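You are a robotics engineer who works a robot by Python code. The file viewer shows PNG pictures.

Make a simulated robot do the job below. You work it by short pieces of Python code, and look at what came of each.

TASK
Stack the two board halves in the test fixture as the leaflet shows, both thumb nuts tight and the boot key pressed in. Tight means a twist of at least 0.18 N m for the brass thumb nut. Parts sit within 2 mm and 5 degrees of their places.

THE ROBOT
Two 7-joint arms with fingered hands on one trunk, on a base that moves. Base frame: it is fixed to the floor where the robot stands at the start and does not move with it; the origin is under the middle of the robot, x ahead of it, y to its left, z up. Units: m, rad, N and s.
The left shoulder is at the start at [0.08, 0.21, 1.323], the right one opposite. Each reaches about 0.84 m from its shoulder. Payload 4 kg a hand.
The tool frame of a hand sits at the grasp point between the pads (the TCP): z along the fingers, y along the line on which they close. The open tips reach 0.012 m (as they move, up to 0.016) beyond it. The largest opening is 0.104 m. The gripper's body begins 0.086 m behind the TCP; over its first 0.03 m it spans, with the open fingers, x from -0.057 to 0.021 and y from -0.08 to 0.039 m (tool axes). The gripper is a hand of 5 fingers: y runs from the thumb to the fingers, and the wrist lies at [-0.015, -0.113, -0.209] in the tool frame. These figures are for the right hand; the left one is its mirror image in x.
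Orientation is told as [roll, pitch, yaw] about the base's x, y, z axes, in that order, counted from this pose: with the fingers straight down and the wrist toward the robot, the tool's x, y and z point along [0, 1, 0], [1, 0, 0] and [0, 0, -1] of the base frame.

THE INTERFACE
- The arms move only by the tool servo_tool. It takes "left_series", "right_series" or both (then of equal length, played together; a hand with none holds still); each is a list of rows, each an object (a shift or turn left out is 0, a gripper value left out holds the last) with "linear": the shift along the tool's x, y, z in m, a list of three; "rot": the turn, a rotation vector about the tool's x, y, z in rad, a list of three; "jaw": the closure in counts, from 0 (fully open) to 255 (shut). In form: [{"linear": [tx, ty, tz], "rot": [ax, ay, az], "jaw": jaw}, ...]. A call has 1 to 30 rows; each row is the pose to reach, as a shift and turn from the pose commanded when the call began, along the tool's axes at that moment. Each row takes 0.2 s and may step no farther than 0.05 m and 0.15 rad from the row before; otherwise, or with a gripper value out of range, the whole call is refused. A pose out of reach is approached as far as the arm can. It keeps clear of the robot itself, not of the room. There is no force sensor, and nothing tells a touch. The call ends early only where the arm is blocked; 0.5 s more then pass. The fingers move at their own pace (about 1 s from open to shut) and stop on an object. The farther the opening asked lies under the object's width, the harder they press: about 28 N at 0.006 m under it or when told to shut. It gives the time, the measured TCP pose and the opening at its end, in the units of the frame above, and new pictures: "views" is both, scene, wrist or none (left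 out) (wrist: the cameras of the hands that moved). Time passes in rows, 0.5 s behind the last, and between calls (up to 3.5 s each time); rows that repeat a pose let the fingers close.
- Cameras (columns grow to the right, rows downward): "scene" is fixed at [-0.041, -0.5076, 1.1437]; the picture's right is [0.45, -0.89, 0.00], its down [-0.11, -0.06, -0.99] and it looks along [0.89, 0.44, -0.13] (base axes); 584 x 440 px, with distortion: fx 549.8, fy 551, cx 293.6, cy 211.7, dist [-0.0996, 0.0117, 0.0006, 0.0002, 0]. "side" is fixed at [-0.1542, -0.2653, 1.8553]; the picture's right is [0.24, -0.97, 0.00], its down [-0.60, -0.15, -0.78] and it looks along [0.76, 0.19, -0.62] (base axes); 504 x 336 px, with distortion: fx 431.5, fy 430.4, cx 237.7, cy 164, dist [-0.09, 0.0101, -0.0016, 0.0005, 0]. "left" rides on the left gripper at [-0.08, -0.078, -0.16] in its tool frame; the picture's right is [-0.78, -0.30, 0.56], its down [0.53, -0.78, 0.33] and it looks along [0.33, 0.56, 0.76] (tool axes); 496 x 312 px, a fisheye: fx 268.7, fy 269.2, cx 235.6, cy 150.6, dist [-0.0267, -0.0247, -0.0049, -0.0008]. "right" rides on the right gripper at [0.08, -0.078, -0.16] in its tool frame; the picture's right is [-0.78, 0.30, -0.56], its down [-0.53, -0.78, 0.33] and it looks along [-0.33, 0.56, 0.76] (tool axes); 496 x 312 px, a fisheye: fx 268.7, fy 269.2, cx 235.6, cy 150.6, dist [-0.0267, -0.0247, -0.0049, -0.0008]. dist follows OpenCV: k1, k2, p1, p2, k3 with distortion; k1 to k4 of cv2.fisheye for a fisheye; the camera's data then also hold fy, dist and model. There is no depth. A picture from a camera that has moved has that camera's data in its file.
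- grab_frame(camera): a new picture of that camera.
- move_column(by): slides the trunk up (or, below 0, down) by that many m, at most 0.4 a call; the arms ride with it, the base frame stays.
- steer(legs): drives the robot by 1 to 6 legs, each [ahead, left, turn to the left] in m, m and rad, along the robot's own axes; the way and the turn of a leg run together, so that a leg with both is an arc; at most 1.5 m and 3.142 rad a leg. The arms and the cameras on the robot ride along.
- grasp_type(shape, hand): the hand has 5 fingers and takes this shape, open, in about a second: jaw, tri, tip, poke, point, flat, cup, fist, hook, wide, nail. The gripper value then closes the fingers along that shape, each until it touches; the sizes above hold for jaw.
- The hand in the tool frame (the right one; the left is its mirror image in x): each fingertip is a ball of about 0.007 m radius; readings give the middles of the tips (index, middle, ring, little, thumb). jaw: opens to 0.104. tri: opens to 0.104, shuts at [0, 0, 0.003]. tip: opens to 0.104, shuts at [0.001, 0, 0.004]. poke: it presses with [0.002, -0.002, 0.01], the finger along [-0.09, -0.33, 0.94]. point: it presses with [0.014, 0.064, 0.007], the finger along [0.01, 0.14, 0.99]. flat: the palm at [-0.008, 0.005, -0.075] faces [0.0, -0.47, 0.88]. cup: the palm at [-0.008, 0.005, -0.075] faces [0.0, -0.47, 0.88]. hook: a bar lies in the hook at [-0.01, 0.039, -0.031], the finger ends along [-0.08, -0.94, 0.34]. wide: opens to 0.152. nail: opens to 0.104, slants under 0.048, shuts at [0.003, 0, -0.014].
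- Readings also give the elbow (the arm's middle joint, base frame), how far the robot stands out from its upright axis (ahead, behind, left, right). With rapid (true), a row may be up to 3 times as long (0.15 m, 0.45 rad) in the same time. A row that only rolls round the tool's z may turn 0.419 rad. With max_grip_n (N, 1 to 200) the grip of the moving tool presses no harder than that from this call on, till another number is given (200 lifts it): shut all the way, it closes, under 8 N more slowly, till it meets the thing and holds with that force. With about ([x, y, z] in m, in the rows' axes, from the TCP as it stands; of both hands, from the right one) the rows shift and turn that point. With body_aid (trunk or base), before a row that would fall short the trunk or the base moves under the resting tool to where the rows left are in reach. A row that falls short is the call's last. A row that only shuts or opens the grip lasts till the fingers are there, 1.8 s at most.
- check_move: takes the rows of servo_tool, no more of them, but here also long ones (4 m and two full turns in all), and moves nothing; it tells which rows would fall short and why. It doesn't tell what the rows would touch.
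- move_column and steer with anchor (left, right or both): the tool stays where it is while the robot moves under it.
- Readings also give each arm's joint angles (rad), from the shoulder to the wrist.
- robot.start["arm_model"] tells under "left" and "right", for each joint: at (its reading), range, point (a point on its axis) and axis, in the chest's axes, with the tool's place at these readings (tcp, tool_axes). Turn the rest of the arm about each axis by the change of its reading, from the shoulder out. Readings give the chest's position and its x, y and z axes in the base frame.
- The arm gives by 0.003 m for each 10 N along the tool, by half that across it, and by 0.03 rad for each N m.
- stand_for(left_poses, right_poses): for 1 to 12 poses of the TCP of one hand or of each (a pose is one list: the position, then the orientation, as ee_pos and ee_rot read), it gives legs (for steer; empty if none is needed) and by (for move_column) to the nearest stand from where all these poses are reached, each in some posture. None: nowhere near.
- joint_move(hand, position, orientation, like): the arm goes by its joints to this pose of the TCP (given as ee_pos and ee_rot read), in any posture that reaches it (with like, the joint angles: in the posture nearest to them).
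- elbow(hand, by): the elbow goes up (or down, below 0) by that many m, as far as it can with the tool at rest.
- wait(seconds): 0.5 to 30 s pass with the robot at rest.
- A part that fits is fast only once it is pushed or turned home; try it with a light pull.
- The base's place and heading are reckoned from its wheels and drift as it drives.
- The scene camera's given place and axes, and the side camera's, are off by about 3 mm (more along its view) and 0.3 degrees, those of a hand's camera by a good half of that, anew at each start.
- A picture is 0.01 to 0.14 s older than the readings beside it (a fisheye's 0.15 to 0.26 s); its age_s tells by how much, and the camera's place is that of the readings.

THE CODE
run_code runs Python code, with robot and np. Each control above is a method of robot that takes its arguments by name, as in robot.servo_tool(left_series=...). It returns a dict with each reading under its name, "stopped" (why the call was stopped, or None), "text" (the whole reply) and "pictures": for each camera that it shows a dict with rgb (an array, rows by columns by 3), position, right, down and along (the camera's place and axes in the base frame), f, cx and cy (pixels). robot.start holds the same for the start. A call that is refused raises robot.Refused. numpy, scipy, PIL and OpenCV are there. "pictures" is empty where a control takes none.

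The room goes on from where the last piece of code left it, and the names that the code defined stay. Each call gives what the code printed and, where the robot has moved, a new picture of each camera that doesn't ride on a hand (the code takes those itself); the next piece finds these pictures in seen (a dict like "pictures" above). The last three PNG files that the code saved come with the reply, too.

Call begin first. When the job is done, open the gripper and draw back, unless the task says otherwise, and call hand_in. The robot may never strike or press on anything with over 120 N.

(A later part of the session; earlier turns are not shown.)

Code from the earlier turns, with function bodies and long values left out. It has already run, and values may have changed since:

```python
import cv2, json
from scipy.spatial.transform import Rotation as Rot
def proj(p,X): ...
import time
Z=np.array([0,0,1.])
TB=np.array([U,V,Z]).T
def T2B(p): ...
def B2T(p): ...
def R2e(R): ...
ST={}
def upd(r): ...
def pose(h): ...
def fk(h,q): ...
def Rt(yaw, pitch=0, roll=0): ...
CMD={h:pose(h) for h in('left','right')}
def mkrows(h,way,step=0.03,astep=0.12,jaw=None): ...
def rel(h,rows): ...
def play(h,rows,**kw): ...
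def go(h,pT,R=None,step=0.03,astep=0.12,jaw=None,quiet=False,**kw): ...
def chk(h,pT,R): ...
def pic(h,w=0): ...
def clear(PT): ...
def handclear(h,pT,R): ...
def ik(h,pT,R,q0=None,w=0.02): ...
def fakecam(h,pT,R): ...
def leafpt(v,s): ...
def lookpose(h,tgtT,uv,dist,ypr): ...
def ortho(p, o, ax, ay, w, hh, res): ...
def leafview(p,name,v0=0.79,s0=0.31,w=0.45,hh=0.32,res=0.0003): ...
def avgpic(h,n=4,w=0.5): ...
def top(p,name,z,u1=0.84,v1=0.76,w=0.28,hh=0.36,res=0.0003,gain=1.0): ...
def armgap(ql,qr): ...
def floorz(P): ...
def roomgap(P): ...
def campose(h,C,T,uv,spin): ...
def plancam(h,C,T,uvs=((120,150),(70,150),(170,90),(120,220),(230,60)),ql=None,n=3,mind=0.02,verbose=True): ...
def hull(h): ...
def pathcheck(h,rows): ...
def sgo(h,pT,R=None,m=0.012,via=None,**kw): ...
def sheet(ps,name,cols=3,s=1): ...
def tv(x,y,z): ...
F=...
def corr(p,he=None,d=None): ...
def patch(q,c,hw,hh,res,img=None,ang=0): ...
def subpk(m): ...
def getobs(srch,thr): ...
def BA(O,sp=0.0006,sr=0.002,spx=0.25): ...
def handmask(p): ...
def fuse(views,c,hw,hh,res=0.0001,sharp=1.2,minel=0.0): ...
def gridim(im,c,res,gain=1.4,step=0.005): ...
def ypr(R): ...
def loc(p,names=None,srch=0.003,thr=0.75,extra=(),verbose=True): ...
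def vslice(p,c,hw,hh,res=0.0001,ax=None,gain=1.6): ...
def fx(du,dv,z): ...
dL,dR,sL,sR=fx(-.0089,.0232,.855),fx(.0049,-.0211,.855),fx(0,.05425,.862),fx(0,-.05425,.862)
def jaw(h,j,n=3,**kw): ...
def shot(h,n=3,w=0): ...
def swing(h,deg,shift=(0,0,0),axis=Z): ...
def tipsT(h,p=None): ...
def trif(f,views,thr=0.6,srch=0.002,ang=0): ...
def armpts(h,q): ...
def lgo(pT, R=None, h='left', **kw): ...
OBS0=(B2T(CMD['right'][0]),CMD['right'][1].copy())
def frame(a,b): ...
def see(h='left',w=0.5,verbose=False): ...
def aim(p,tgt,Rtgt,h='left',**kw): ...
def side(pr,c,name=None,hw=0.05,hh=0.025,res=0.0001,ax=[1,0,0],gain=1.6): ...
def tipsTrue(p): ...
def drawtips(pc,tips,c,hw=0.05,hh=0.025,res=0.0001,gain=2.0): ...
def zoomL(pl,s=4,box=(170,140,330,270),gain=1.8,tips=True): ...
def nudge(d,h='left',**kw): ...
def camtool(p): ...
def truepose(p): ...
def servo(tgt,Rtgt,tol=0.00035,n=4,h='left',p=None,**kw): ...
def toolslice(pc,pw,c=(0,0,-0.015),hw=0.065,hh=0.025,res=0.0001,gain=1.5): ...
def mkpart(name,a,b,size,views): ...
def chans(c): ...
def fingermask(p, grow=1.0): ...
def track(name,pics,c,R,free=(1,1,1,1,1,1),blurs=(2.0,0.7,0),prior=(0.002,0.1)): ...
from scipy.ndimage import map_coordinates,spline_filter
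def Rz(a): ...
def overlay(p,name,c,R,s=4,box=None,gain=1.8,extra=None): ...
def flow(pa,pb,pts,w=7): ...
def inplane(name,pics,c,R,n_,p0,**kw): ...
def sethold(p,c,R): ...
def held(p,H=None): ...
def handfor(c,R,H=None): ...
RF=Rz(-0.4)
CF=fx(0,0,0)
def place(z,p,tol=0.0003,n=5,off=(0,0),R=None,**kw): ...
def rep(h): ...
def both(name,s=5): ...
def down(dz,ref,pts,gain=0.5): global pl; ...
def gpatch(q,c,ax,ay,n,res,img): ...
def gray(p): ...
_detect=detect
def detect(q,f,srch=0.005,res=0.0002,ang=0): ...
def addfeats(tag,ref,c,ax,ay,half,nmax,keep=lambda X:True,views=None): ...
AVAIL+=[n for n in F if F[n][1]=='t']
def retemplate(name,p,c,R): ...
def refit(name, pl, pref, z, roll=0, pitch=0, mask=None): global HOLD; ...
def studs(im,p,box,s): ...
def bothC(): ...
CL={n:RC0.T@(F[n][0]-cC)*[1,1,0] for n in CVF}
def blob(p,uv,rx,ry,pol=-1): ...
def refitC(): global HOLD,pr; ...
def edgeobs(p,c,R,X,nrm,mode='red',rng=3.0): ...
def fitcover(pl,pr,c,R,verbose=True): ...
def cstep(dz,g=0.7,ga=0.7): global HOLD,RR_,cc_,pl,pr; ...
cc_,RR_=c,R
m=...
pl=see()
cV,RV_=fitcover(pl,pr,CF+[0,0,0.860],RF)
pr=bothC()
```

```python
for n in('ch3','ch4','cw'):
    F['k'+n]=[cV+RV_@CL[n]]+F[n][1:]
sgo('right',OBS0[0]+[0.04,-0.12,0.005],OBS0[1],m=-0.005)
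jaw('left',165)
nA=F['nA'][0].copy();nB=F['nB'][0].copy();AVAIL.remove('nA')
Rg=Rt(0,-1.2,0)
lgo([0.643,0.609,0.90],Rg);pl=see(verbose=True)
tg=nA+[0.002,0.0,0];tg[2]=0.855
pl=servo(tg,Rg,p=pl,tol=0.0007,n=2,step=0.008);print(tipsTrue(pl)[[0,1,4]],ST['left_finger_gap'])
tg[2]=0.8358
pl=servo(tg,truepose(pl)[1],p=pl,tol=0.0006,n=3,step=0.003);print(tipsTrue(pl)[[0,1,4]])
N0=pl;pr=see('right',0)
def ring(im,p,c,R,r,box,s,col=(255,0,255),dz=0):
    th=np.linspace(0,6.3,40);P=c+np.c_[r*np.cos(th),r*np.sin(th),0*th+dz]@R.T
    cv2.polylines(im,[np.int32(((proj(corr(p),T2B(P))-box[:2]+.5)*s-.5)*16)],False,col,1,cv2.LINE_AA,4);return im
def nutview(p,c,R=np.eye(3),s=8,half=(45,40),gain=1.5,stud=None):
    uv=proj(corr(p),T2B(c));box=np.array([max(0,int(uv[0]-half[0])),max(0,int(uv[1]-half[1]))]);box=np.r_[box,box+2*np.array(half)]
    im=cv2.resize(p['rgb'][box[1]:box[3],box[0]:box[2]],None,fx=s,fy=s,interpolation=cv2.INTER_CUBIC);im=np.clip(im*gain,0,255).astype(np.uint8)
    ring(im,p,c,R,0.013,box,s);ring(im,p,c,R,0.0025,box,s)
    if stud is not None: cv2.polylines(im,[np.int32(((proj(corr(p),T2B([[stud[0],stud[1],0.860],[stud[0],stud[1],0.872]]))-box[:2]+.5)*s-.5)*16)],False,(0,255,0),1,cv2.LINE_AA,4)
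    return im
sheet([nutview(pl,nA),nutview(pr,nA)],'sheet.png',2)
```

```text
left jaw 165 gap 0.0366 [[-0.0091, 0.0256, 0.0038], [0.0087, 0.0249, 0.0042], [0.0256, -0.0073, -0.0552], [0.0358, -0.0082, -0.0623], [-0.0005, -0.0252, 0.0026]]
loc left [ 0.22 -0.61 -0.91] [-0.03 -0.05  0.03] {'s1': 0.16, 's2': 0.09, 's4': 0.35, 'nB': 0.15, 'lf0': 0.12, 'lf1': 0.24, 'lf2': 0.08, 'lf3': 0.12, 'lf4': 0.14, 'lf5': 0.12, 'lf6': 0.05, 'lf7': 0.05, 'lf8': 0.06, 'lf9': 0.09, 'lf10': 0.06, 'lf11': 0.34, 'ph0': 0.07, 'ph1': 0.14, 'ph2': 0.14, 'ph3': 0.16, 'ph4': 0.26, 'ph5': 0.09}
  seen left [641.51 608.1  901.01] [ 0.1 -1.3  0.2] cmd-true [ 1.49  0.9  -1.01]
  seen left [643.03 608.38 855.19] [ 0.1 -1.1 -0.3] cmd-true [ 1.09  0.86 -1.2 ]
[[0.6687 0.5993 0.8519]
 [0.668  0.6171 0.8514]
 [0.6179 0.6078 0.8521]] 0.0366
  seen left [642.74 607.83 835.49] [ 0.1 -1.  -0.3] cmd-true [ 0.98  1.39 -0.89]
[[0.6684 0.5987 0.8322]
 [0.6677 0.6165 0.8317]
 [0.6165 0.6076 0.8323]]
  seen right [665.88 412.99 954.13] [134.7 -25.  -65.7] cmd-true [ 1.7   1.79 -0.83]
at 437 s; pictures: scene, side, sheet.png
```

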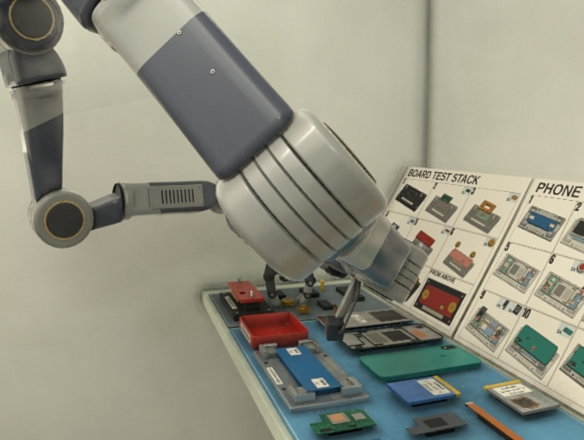

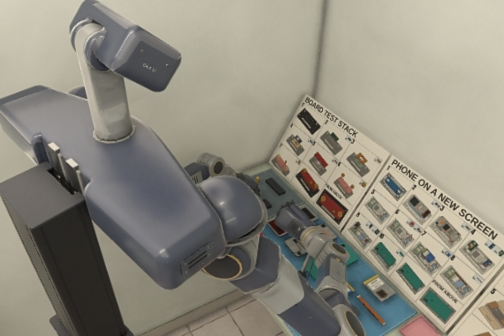

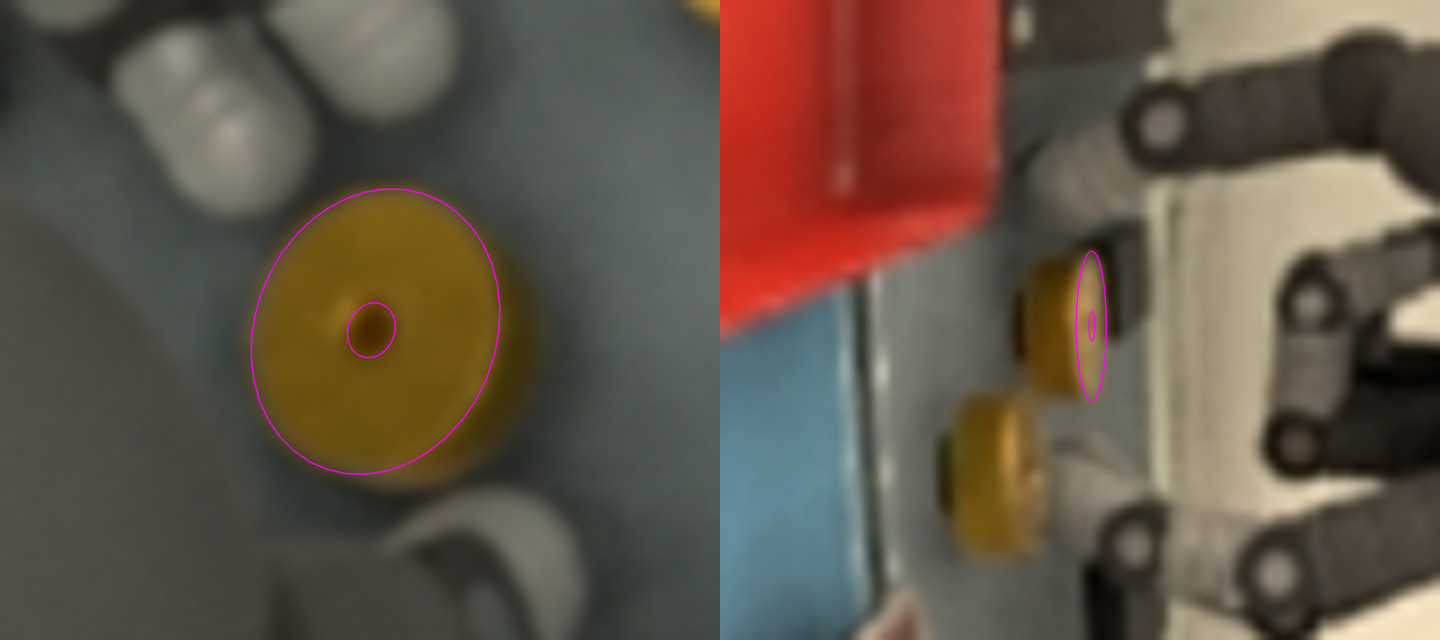

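```python
def nuthole(p,c):
    q=corr(p);d=_detect(q,[np.array(c),'d',.0023,-1],0.004);return d[2],d[1]
jaw('left',255,n=1,max_grip_n=6)
pl=see();N1=pl;c1,sc=nuthole(pl,nA);print(c1,sc,ST['left_finger_gap'],ST['left_fingertips'])
HOLD=sethold(pl,c1,np.eye(3));print(HOLD[0])
nudge([0,0,5],step=0.002);pl=see(w=1.5);c,R=held(pl);print(nuthole(pl,c)[0]-c,ST['left_finger_gap'])
a=nutview(N1,c1);b=nutview(pl,c,R)
nudge([0,0,62],step=0.01,hold=0)
tg,Rg=handfor([sR[0],sR[1],0.897],np.eye(3));lgo(tg+[0.0013,0.0008,0],Rg,step=0.012)
pl=see();c,R=held(pl);print(c-sR,nuthole(pl,c)[0]-c,ST['left_finger_gap'])
ql_=ST['left_joint angles']
for dv in(0,-0.02,-0.04,-0.06):
    print(dv,armgap(ql_,ik('right',OBS0[0]+[0.0,dv,0],OBS0[1])[0]))
sheet([a,b],'sheet.png',2)
```

```text
left jaw 255 gap 0.016 [[-0.0088, 0.0136, 0.0037], [0.0091, 0.013, 0.0035], [0.0244, -0.0072, -0.0599], [0.0353, -0.0064, -0.066], [0.0005, -0.0199, 0.0022]]
  seen left [641.75 608.54 835.8 ] [ 0.1 -1.  -0.4] cmd-true [ 1.97  0.67 -1.2 ]
[0.6393 0.6087 0.8362] 0.84538126 0.0159 [[-0.0088, 0.0136, 0.0037], [0.0091, 0.013, 0.0035], [0.0248, -0.0075, -0.0634], [0.0365, -0.0068, -0.069], [0.0005, -0.0199, 0.0022]]
[ 0.0002 -0.0024 -0.0004]
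  seen left [642.29 608.16 839.95] [ 0.1 -1.1 -0.4] cmd-true [ 1.43  1.05 -0.36]
[-0.0004  0.0005  0.    ] 0.0157
  seen left [559.42 567.41 897.35] [ 0.1 -1.  -0.3] cmd-true [ 1.5  -0.13 -0.73]
[-0.0002  0.0009  0.0357] [ 0.0003 -0.0001  0.    ] 0.0152
0 -0.002053427126540549
-0.02 0.017717775659553407
-0.04 0.03700817522635122
-0.06 0.05521717582599986
at 446 s; pictures: scene, side, sheet.png
```

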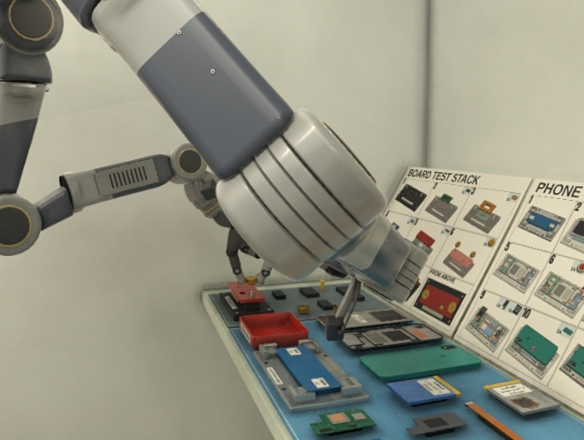

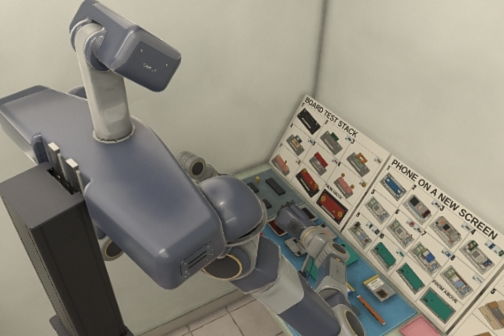

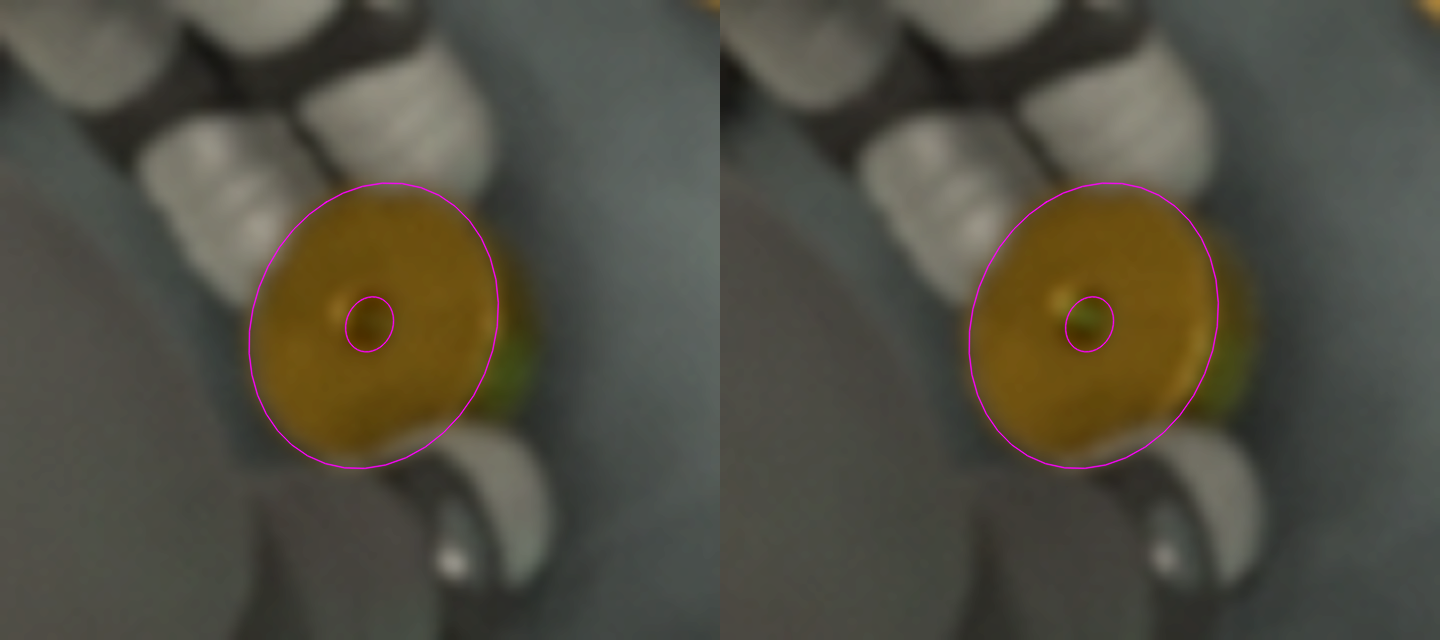

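```python
OBS1=(OBS0[0]+[0,-0.03,0],OBS0[1])
sgo('right',*OBS1,m=-0.005)
pl=see();pr=see('right',0,True);c,R=held(pl)
a=vslice(pr,[sR[0],sR[1],0.882],0.035,0.028,0.0001,ax=[1,0,0],gain=1.4)
print(c-sR*[1,1,0],nuthole(pl,c))
sheet([a,nutview(pl,c,R,stud=sR)],'sheet.png',2)
```

```text
seen left [559.18 566.8  897.71] [ 0.1 -1.1 -0.3] cmd-true [ 1.73  0.48 -1.09]
loc right [-0.64  0.33  1.36] [-0.03  0.04 -0.01] {'s2': 0.25, 's4': 0.26, 'nB': 0.34, 'lf9': 0.19, 'lf10': 0.1, 'ph0': 0.0, 'ph2': 0.25}
  seen right [626.24 504.2  949.65] [134.7 -25.1 -65.7] cmd-true [ 1.35  0.58 -1.35]
[-0.0004  0.0003  0.8981] (array([0.5569, 0.5669, 0.8981]), np.float32(0.80311763))
at 448 s; pictures: scene, side, sheet.png
```

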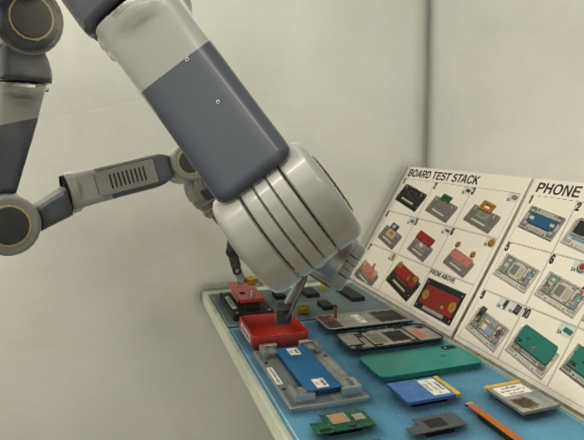

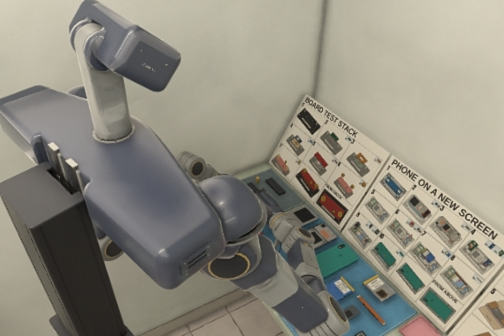

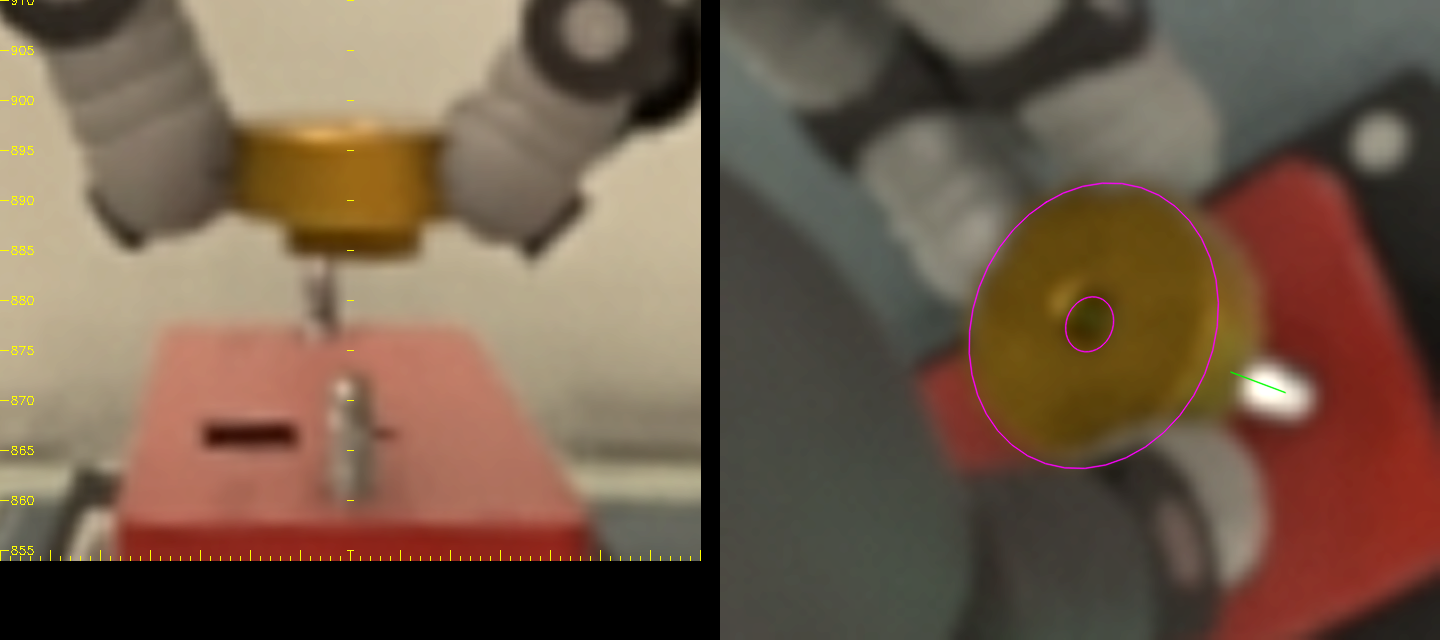

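```python
c2,_=nuthole(pl,[c[0]+0.0004,c[1]+0.0004,0.8973]);print(c2-sR)
HOLD=sethold(pl,c2,Rot.from_euler('y',1.4,degrees=True).as_matrix())
def nplace(S,z,p,yaw=None,**kw):
    c,R=held(p);yaw=Rot.from_matrix(R).as_euler('xyz',degrees=True)[2] if yaw is None else yaw
    return place(z,p,off=(S[0]-CF[0],S[1]-CF[1]),R=Rz(yaw),**kw)
pl=nplace(sR,0.8868,pl);c,R=held(pl);print((c-sR)*1000,(nuthole(pl,c)[0]-c)*1000)
pr=see('right',0);ims=[vslice(pr,[sR[0],sR[1],0.877],0.025,0.02,0.0001,ax=[1,0,0],gain=1.4)]
for k in range(3):
    c,R=held(pl);e=c-sR
    nudge([-e[0]*500,-e[1]*500,-1.3],step=0.001);pl=see();c,R=held(pl);print((c-sR*[1,1,0])*1000,(nuthole(pl,c)[0]-c)*1000)
    p2=shot('right');p2['d']=pr['d'];ims.append(vslice(p2,[sR[0],sR[1],0.877],0.025,0.02,0.0001,ax=[1,0,0],gain=1.4))
sheet(ims+[nutview(pl,c,R,s=5,stud=sR)],'sheet.png',3)
```

```text
[0.0001 0.0006 0.0353]
  seen left [559.49 566.26 886.4 ] [ 0.1 -2.4 -0.5] cmd-true [ 1.31  0.43 -0.24]
  seen left [558.72 566.19 886.91] [ 0.1 -2.4 -0.5] cmd-true [ 1.77  0.47 -0.1 ]
  seen left [558.81 566.23 886.93] [ 0.1 -2.4 -0.5] cmd-true [1.95 0.44 0.14]
  => part err mm [ -0.64 -54.23 886.48] ang [-0.13  0.1   0.04]
[-0.2629  0.0205 24.475 ] [0.1127 0.3549 0.    ]
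  seen right [626.3  504.12 949.58] [134.7 -25.1 -65.7] cmd-true [ 1.28  0.66 -1.28]
  seen left [559.71 566.49 886.41] [ 0.1 -2.4 -0.5] cmd-true [ 1.18  0.17 -0.64]
[  0.6362   0.28   885.9548] [-0.1874  0.3959  0.    ]
  seen left [559.42 566.63 884.9 ] [ 0.1 -2.4 -0.5] cmd-true [ 1.15 -0.11 -0.43]
[  0.35     0.4216 884.4422] [0.0724 0.1395 0.    ]
  seen left [559.02 566.6  883.32] [ 0.1 -2.3 -0.5] cmd-true [ 1.38 -0.28 -0.15]
[ -0.0556   0.3845 882.8653] [0.0231 0.1982 0.    ]
at 456 s; pictures: scene, side, sheet.png
```

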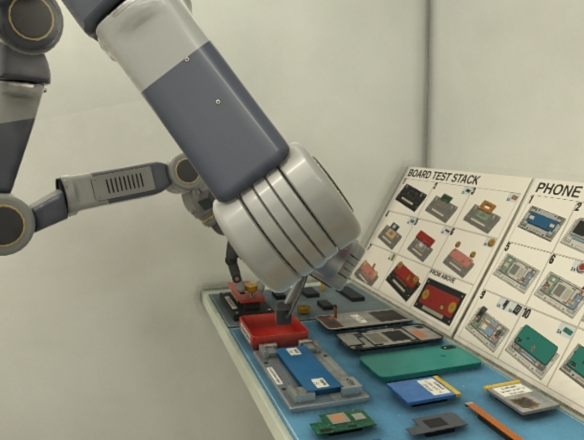

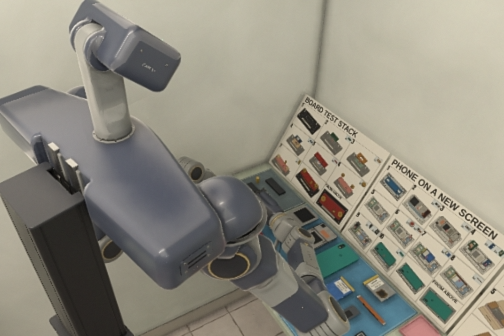

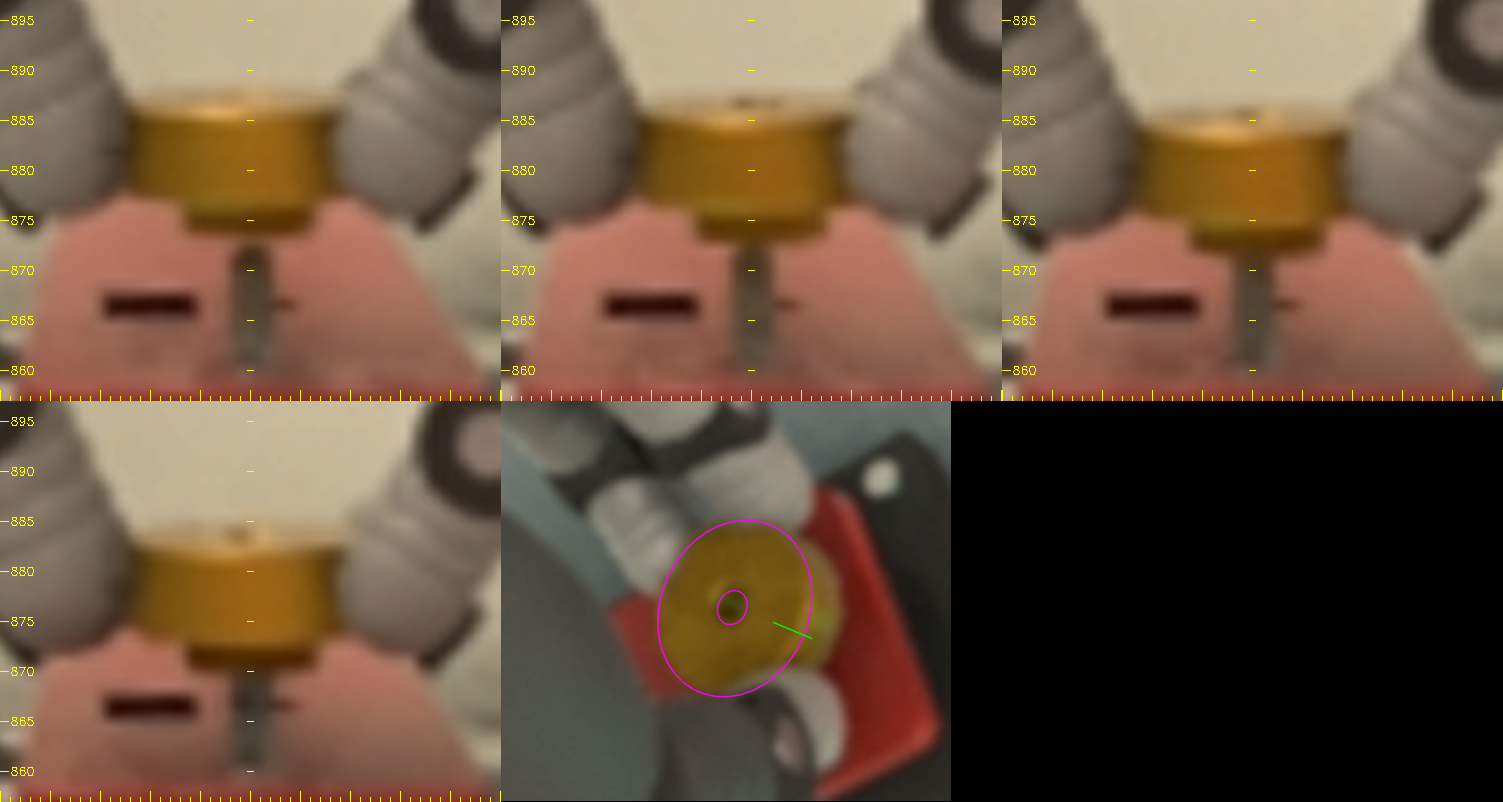

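```python
def nutz(p,S):
    q=corr(p);zs=np.arange(0.857,0.895,0.0001);cc=B2T(q['position']);d=np.array(S)-cc;d[2]=0;d/=np.linalg.norm(d);ax=np.array([d[1],-d[0],0])
    def prof(offs,rad):
        out=0
        for o in offs:
            base=np.array([S[0],S[1],0])+ax*o-d*np.sqrt(rad**2-o**2);uv=proj(q,T2B(base+zs[:,None]*Z));g=p['rgbf']
            out=out+np.array([map_coordinates(g[...,k],[uv[:,1],uv[:,0]],order=3) for k in range(3)])
        return out/len(offs)
    P=prof((-0.008,-0.007,0.007,0.008),0.013);y=(P[1]-P[2])/(P[0]+10)
    i=np.argmax(cv2.GaussianBlur(y[:,None],(0,0),20).ravel());th=(y[i]+y[:12].mean())/2
    lo=i
    while lo>0 and y[lo]>th: lo-=1
    return zs[lo]+0.009
def rshot():
    p=shot('right');p['d']=pr['d'];return p
print(nutz(p2,sR));ims=[]
for k in range(6):
    c,R=held(pl);e=c-sR
    nudge([-e[0]*300,-e[1]*300,-1.3],step=0.001);pl=see();c,R=held(pl);p2=rshot();zz=nutz(p2,sR)
    print('hand says',((c-sR*[1,1,0])*1000).round(2),'side says',round(zz*1000,2),((nuthole(pl,c)[0]-c)*1000).round(2),ST['left_finger_gap'])
    ims.append(vslice(p2,[sR[0],sR[1],0.875],0.025,0.018,0.0001,ax=[1,0,0],gain=1.4))
    if zz-c[2]>0.0009 or B2T(CMD['left'][0])[2]-truepose(pl)[0][2]<-0.0016: break
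sheet(ims,'sheet.png',3)
```

```text
0.883699999999998
  seen left [558.72 566.17 882.64] [ 0.1 -2.4 -0.5] cmd-true [ 1.7   0.03 -0.77]
hand says [ -0.36  -0.05 882.18] side says 883.0 [0.05 0.08 0.  ] 0.0154
  seen left [558.97 566.38 880.59] [ 0.1 -2.4 -0.5] cmd-true [ 1.54 -0.16 -0.02]
hand says [ -0.1    0.16 880.13] side says 881.0 [0.1  0.21 0.  ] 0.0152
  seen left [559.61 566.05 879.23] [ 0.1 -2.3 -0.5] cmd-true [0.94 0.11 0.04]
hand says [  0.53  -0.16 878.78] side says 879.7 [-0.14  0.36  0.  ] 0.0161
at 459 s; pictures: scene, side, sheet.png
```

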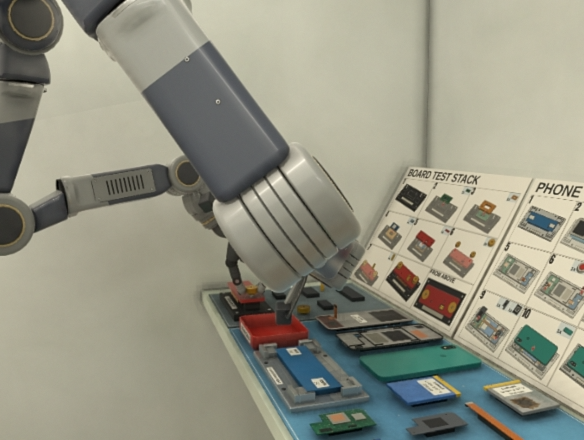

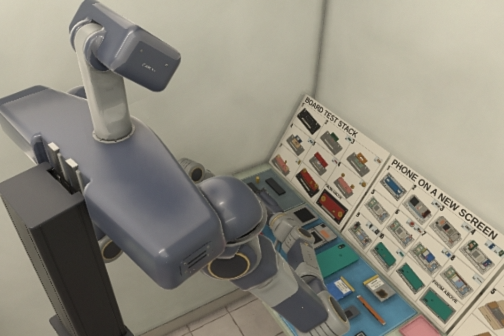

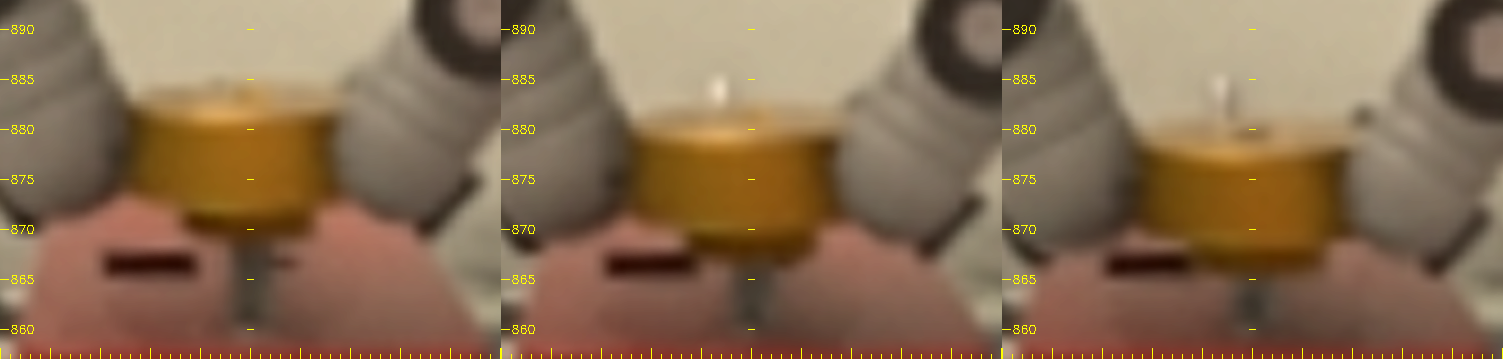

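```python
ims=[]
for k in range(6):
    c,R=held(pl);e=c-sR
    nudge([-e[0]*300,-e[1]*300,-1.1],step=0.001);pl=see();c,R=held(pl);p2=rshot();zz=nutz(p2,sR)-0.00085
    print('hand says',((c-sR*[1,1,0])*1000).round(2),'side says',round(zz*1000,2),((nuthole(pl,c)[0]-c)*1000).round(2),ST['left_finger_gap'])
    ims.append(vslice(p2,[sR[0],sR[1],0.875],0.025,0.018,0.0001,ax=[1,0,0],gain=1.4))
    if zz-c[2]>0.0007 or B2T(CMD['left'][0])[2]-truepose(pl)[0][2]<-0.0015: break
sheet(ims,'sheet.png',3)
```

```text
seen left [559.63 566.55 878.3 ] [ 0.1 -2.4 -0.5] cmd-true [ 0.76 -0.34 -0.14]
hand says [  0.55   0.34 877.85] side says 877.35 [0.1  0.19 0.  ] 0.0161
  seen left [559.25 566.33 877.7 ] [ 0.1 -2.4 -0.6] cmd-true [ 0.97 -0.22 -0.64]
hand says [  0.18   0.12 877.25] side says 876.35 [-0.34  0.05  0.  ] 0.0149
  seen left [559.1  566.22 876.16] [ 0.1 -2.3 -0.5] cmd-true [ 1.06 -0.15 -0.19]
hand says [  0.03   0.01 875.7 ] side says 875.45 [0.23 0.56 0.  ] 0.0154
  seen left [559.01 566.25 875.87] [ 0.1 -2.3 -0.5] cmd-true [ 1.14 -0.18 -1.01]
hand says [ -0.06   0.04 875.42] side says 875.45 [0.6  0.88 0.  ] 0.0171
  seen left [559.1  566.37 875.78] [ 0.1 -2.4 -0.5] cmd-true [ 1.08 -0.31 -2.01]
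hand says [  0.03   0.15 875.32] side says 875.45 [0.25 0.65 0.  ] 0.015
at 467 s; pictures: scene, side, sheet.png
```

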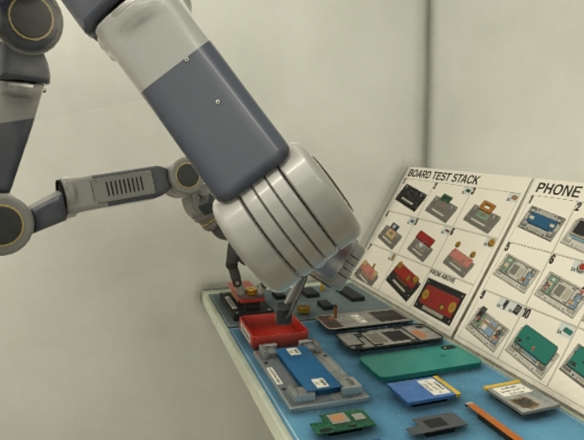

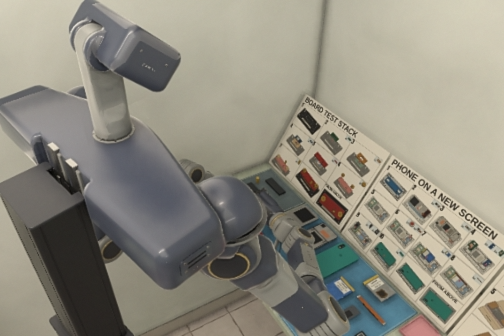

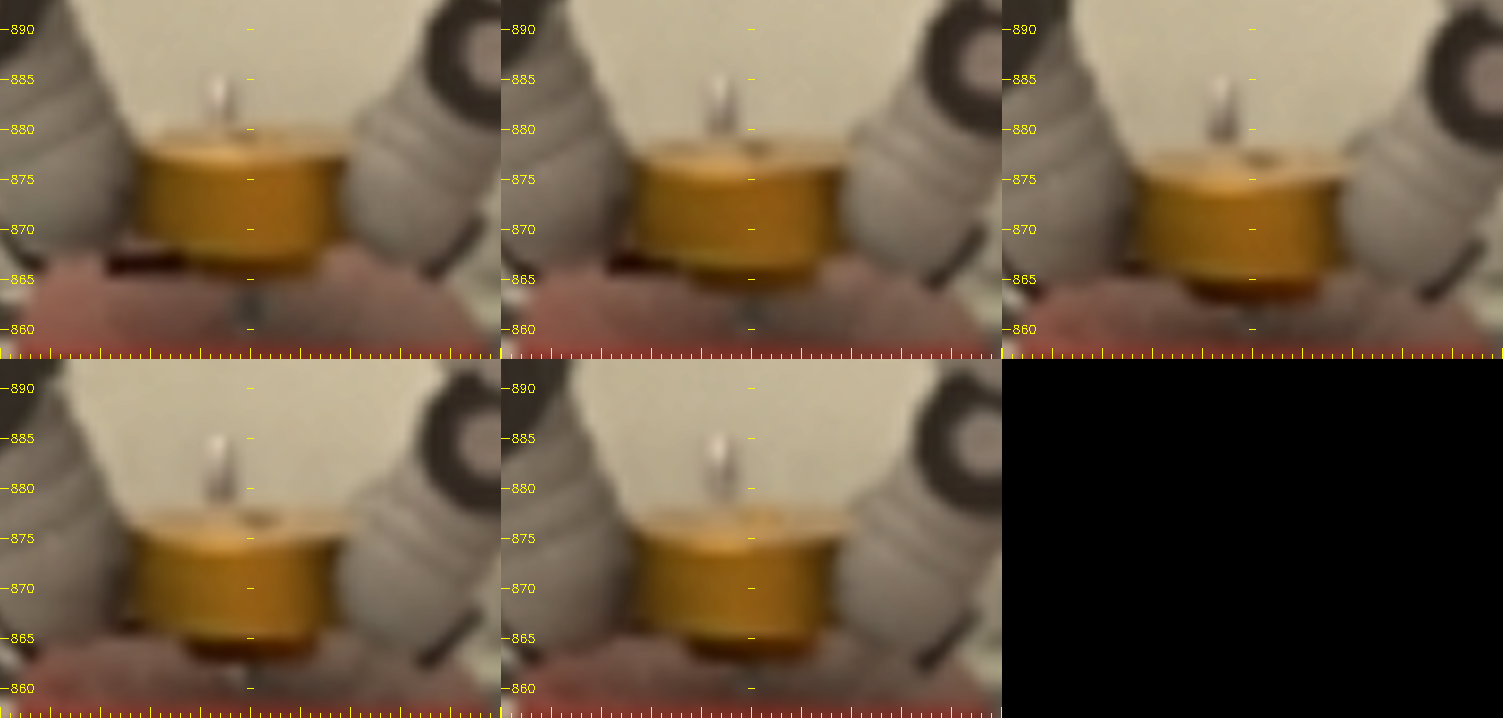

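```python
VERB=True
sgo('right',OBS0[0]+[0,-0.17,0.0],OBS0[1],m=-0.005)
NH=HOLD[0].copy();print(NH)
NS=dict(S=sR.copy(),off=B2T(CMD['left'][0])-truepose(pl)[0],yaw=0.0,R0=CMD['left'][1].copy(),arm=B2T(CMD['left'][0])-np.array([sR[0],sR[1],0])-np.r_[(B2T(CMD['left'][0])-truepose(pl)[0])[:2],0])
print(NS)
def npose(yaw,z):
    Q=Rz(yaw);a=Q@np.r_[NS['arm'][:2],0]
    return T2B(np.array([NS['S'][0]+NS['off'][0]+a[0],NS['S'][1]+NS['off'][1]+a[1],z])),TB@Q@TB.T@NS['R0']
def turn(yaw,z=None,dstep=7.0,j=None,check=True,hold=1,**kw):
    z0=B2T(CMD['left'][0])[2];z=z0 if z is None else z;n=max(1,int(np.ceil(abs(yaw-NS['yaw'])/dstep)))
    rows=[[*npose(NS['yaw']+(yaw-NS['yaw'])*i/n,z0+(z-z0)*i/n),j] for i in range(1,n+1)]
    if check:
        g,ga,ag,em,q=pathcheck('left',rows[::3]+rows[-1:])
        if min(g[:2].min(),ga.min(),ag)<0.003 or em>0.02: print('NOT MOVED',g,ga,ag,em,q);raise RuntimeError('path')
    r=play('left',rows+[rows[-1]]*hold,**kw);NS['yaw']=yaw;rep('left')
    if r['stopped'] or B2T(ST['left_elbow'])[1]>0.68: raise RuntimeError('stop')
for y in(-45,-30,60,80,95):
    p_,R_=npose(y,0.875);q,e,el=ik('left',B2T(p_),R_);print(y,q.round(2),round(e,4),el,armgap(q,ST['right_joint angles']),roomgap(armpts('left',q)))
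turn(-40,dstep=5)
pl=see();pr=see('right',0);print(nutz(pr,sR),ST['left_finger_gap'])
c,R=held(pl)
sheet([vslice(pr,[sR[0],sR[1],0.875],0.035,0.025,0.0001,ax=[1,0,0],gain=1.4),nutview(pl,c,R,s=6,stud=sR)],'sheet.png',2)
```

```text
right T [0.6257 0.3647 0.9486] ypr [134.8 -25.  -65.7] err mm [-1.9 -0.   0.3] errdeg [-0.19  0.17 -0.07] gap 0.0959 elb [ 0.404 -0.07   1.108] q [1.218, 0.761, -1.993, 1.342, -0.415, 0.85, 0.014] t 468.2
[ 0.0004 -0.0019  0.0004]
{'S': array([0.5572, 0.5667, 0.862 ]), 'off': array([ 0.0011, -0.0003, -0.002 ]), 'yaw': 0.0, 'R0': array([[ 0.7187,  0.695 ,  0.0241],
       [ 0.6953, -0.7179, -0.0345],
       [-0.0067,  0.0416, -0.9991]]), 'arm': array([ 0.0019, -0.0003,  0.8738])}
-45 [ 0.3   0.18 -0.14  1.52  0.67 -1.45 -1.21] 0.0004 [0.2155 0.5408 1.0229] 0.14125013363500663 [ 0.2284  0.0574 -0.0237]
-30 [ 0.26  0.08 -0.12  1.62  0.57 -1.29 -0.97] 0.0003 [0.1908 0.5246 1.0211] 0.1502115207130759 [ 0.2226  0.0797 -0.0237]
60 [-0.1   0.09 -0.35  1.62 -0.62 -1.46  1.24] 0.0007 [0.1952 0.5287 1.0212] 0.06220545730027181 [ 0.2357  0.1384 -0.0236]
80 [-0.22  0.22 -0.3   1.47 -0.63 -1.71  1.57] 0.0007 [0.2364 0.5286 1.0249] 0.07029063690460081 [ 0.2475  0.1376 -0.0203]
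95 [-0.29  0.32 -0.23  1.35 -0.6  -1.86  1.79] 0.0008 [0.2664 0.5229 1.0312] 0.054336307870783404 [ 0.2501  0.1398 -0.0203]
left T [0.5582 0.5653 0.8753] ypr [-39.8  -2.2  -0.3] err mm [-1.3  0.4  1.5] errdeg [0.12 0.09 0.1 ] gap 0.0148 elb [0.206 0.533 1.023] q [0.253, 0.131, -0.08, 1.567, 0.634, -1.401, -1.14] t 470.1
  seen left [558.62 564.65 875.14] [-39.7  -2.4  -0.3] cmd-true [ 0.92  0.24 -1.37]
  seen right [626.45 363.37 949.43] [134.7 -25.  -65.7] cmd-true [ 1.13  1.41 -1.13]
0.875199999999999 0.0148
at 471 s; pictures: scene, side, sheet.png
```

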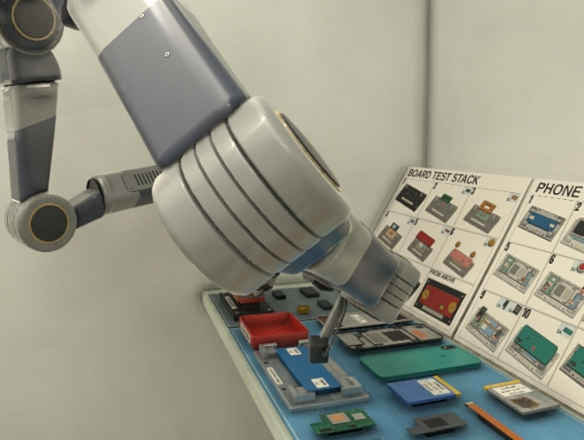

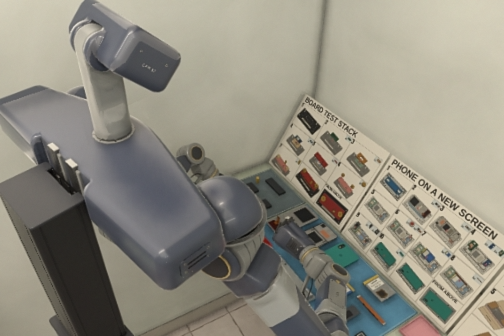

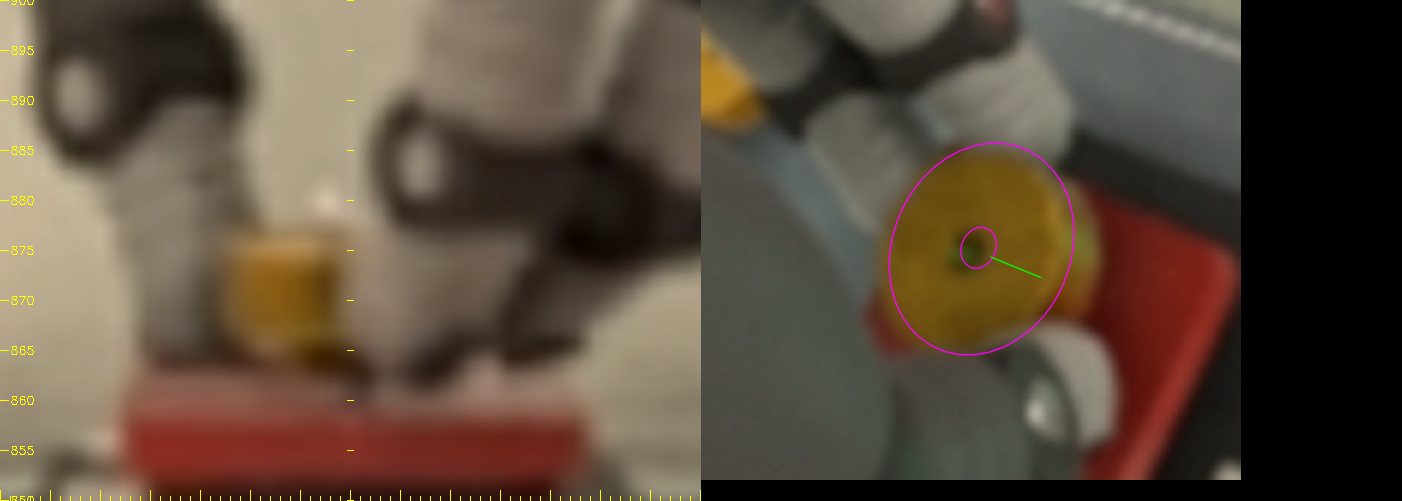

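```python
VERB=False
LOG=[]
def measure(S):
    global pl,p2
    pl=see(w=0.5);p2=rshot();zz=nutz(p2,S)
    c,sc=nuthole(pl,[S[0],S[1],0.875]);cc=B2T(corr(pl)['position']);d=(c-cc)[:2];k=(S[:2]-cc[:2])@d/(d@d);zl=cc[2]+k*(0.875-cc[2])
    print('  nut top: side %.2f  hand cam %.2f (%.2f)'%(zz*1000,zl*1000,sc));LOG.append((zz,zl,pl,p2));return zz
def stroke(y0,y1,grip,zg,press=0.001,ym=0.0,jo=165,meas=True):
    jaw_(jo,2)
    if meas: turn(ym,zg,dstep=8);measure(NS['S'])
    turn(y0,zg,dstep=8)
    jaw_(255,1,max_grip_n=grip);g0=ST['left_finger_gap']
    turn(y1,zg-press,dstep=6)
    t=np.array(ST['left_fingertips']);p_,R_=pose('left');e=np.degrees(B2T(Rot.from_matrix(R_@CMD['left'][1].T).as_rotvec()))
    print('stroke gap',g0,ST['left_finger_gap'],'tips',(t[[0,1,4],:]*1000).round(1).tolist(),'rot err',e.round(2),'elbow',B2T(ST['left_elbow']).round(2))
def jaw_(j,n,**kw): return play('left',[[CMD['left'][0],CMD['left'][1],j]]*n,**kw)
t0=time.time()
for k in range(3): stroke(75,-45,6,0.875)
jaw_(165,2);turn(0,0.875,dstep=8);measure(sR)
print(time.time()-t0)
sheet([vslice(l[3],[sR[0],sR[1],0.872],0.02,0.016,0.0001,ax=[1,0,0],gain=1.4) for l in LOG]+[nutview(l[2],np.r_[sR[:2],0.875],s=5,half=(40,32),stud=sR) for l in LOG],'sheet.png',4)
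```

```text
seen left [559.59 565.84 875.5 ] [ 0.  -2.3 -0.3] cmd-true [ 0.58  0.22 -0.5 ]
  nut top: side 876.30  hand cam 876.47 (0.92)
stroke gap 0.0174 0.0167 tips [[-9.1, 13.4, 4.3], [9.4, 13.6, 3.2], [0.5, -20.0, 3.5]] rot err [ 0.01 -0.13 -0.05] elbow [0.21 0.54 1.02]
  seen left [559.14 565.91 874.93] [ 0.1 -2.4 -0.4] cmd-true [1.03 0.15 0.07]
  nut top: side 876.00  hand cam 876.06 (0.88)
stroke gap 0.0163 0.0156 tips [[-9.1, 13.0, 3.6], [8.7, 14.0, 3.6], [0.5, -19.3, 3.2]] rot err [-0.11 -0.01  0.05] elbow [0.21 0.54 1.02]
  seen left [559.76 565.58 875.56] [ 0.1 -2.4 -0.5] cmd-true [ 0.41  0.48 -0.56]
  nut top: side 875.60  hand cam 876.01 (0.93)
stroke gap 0.017 0.0168 tips [[-9.8, 13.6, 3.7], [8.5, 15.0, 4.7], [-1.1, -20.5, 3.0]] rot err [ 0.17 -0.05 -0.05] elbow [0.22 0.53 1.02]
  seen left [558.82 565.31 875.47] [ 0.1 -2.4 -0.2] cmd-true [ 1.35  0.75 -0.47]
  nut top: side 875.20  hand cam 875.63 (0.95)
69.15586280822754
at 511 s; pictures: scene, side, sheet.png
```

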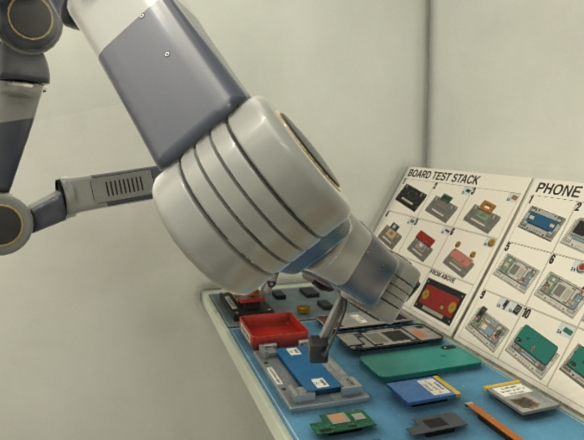

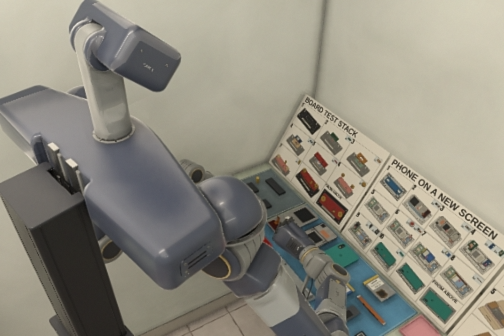

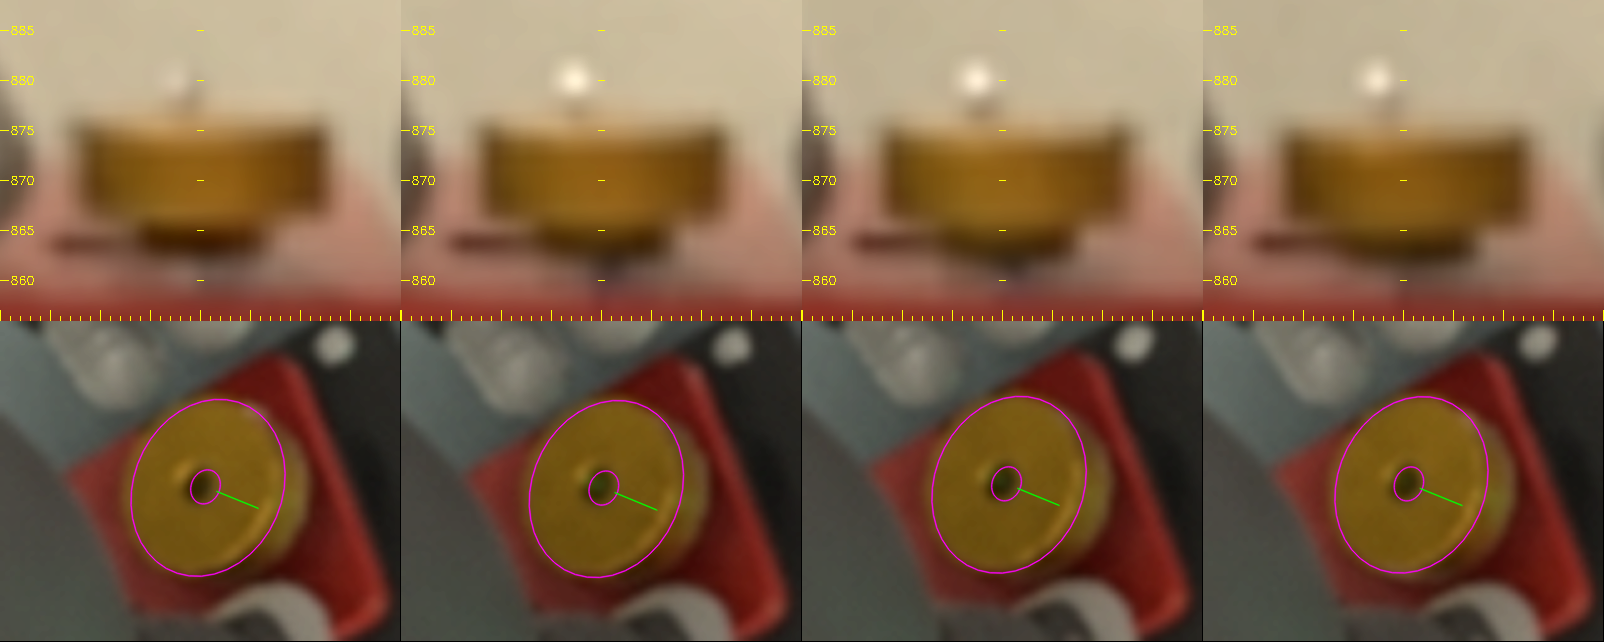

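```python
def slf(p,S,z0=0.8705,hw=0.0155,hh=0.009):
    q=corr(p);cc=B2T(q['position']);d=np.array(S)-cc;d[2]=0;d/=np.linalg.norm(d);ax=np.array([d[1],-d[0],0])
    G=np.r_[S[:2],z0]+np.arange(-hw,hw,0.0001)[None,:,None]*ax-np.arange(-hh,hh,0.0001)[:,None,None]*Z
    uv=proj(q,T2B(G.reshape(-1,3)));g=p['rgbf']
    return map_coordinates(g[...,2],[uv[:,1],uv[:,0]],order=3).reshape(G.shape[:2]).astype(np.float32)
def drop(pa,pb,S):
    a=slf(pa,S,0.874,0.0145,0.005);b=slf(pb,S,0.873,0.0165,0.008);x,y,s=subpk(cv2.matchTemplate(b,a,cv2.TM_CCOEFF_NORMED));return round((y-20)*0.1,2)
print([drop(LOG[0][3],l[3],sR) for l in LOG])
for k in range(5):
    stroke(75,-45,6,0.8747,meas=False)
    jaw_(165,2);turn(0,0.875,dstep=8);measure(sR);dd=[drop(LOG[0][3],l[3],sR) for l in LOG];print(dd)
    if dd[-1]-dd[-2]<0.08: break
sheet([vslice(l[3],[sR[0],sR[1],0.872],0.02,0.016,0.0001,ax=[1,0,0],gain=1.4) for l in LOG[3:]],'sheet.png',3)
```

```text
[np.float64(-0.0), np.float64(0.31), np.float64(0.59), np.float64(0.74)]
stroke gap 0.0191 0.0178 tips [[-9.3, 13.0, 4.8], [8.8, 15.0, 3.8], [-0.1, -18.8, 2.2]] rot err [-0.03  0.08  0.05] elbow [0.21 0.54 1.02]
  seen left [559.17 564.85 875.16] [ 0.1 -2.3 -0.4] cmd-true [ 1.    1.21 -0.16]
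  nut top: side 874.90  hand cam 875.77 (0.96)
[np.float64(-0.0), np.float64(0.31), np.float64(0.59), np.float64(0.74), np.float64(0.94)]
stroke gap 0.0194 0.0172 tips [[-8.2, 13.1, 3.1], [8.8, 12.5, 4.3], [1.4, -20.0, 3.6]] rot err [ 0.33 -0.29 -0.21] elbow [0.21 0.54 1.02]
  seen left [559.09 565.75 875.07] [ 0.1 -2.5 -0.2] cmd-true [ 1.08  0.31 -0.07]
  nut top: side 874.50  hand cam 875.21 (0.90)
[np.float64(-0.0), np.float64(0.31), np.float64(0.59), np.float64(0.74), np.float64(0.94), np.float64(1.15)]
stroke gap 0.0181 0.0177 tips [[-8.9, 13.0, 3.3], [8.4, 14.3, 4.3], [-1.3, -19.0, 2.9]] rot err [0.17 0.04 0.  ] elbow [0.21 0.54 1.02]
  seen left [559.21 564.77 875.37] [ 0.  -2.3 -0.5] cmd-true [ 0.97  1.29 -0.37]
  nut top: side 874.30  hand cam 874.95 (0.90)
[np.float64(-0.0), np.float64(0.31), np.float64(0.59), np.float64(0.74), np.float64(0.94), np.float64(1.15), np.float64(1.3)]
stroke gap 0.0195 0.0172 tips [[-8.9, 14.9, 4.8], [7.5, 14.1, 3.6], [0.0, -19.8, 2.8]] rot err [ 0.29 -0.33  0.08] elbow [0.21 0.54 1.03]
  seen left [558.76 565.57 875.34] [-0.  -2.2 -0.4] cmd-true [ 1.42  0.49 -0.34]
  nut top: side 874.00  hand cam 875.03 (0.84)
[np.float64(-0.0), np.float64(0.31), np.float64(0.59), np.float64(0.74), np.float64(0.94), np.float64(1.15), np.float64(1.3), np.float64(2.04)]
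stroke gap 0.0174 0.0175 tips [[-7.8, 14.3, 3.1], [8.8, 15.1, 3.9], [0.0, -19.2, 3.0]] rot err [ 0.01  0.12 -0.17] elbow [0.21 0.54 1.02]
  seen left [558.98 565.01 874.69] [ 0.  -2.4 -0.4] cmd-true [1.19 1.05 0.31]
  nut top: side 873.90  hand cam 875.64 (0.79)
[np.float64(-0.0), np.float64(0.31), np.float64(0.59), np.float64(0.74), np.float64(0.94), np.float64(1.15), np.float64(1.3), np.float64(2.04), np.float64(2.22)]
at 575 s; pictures: scene, side, sheet.png
```

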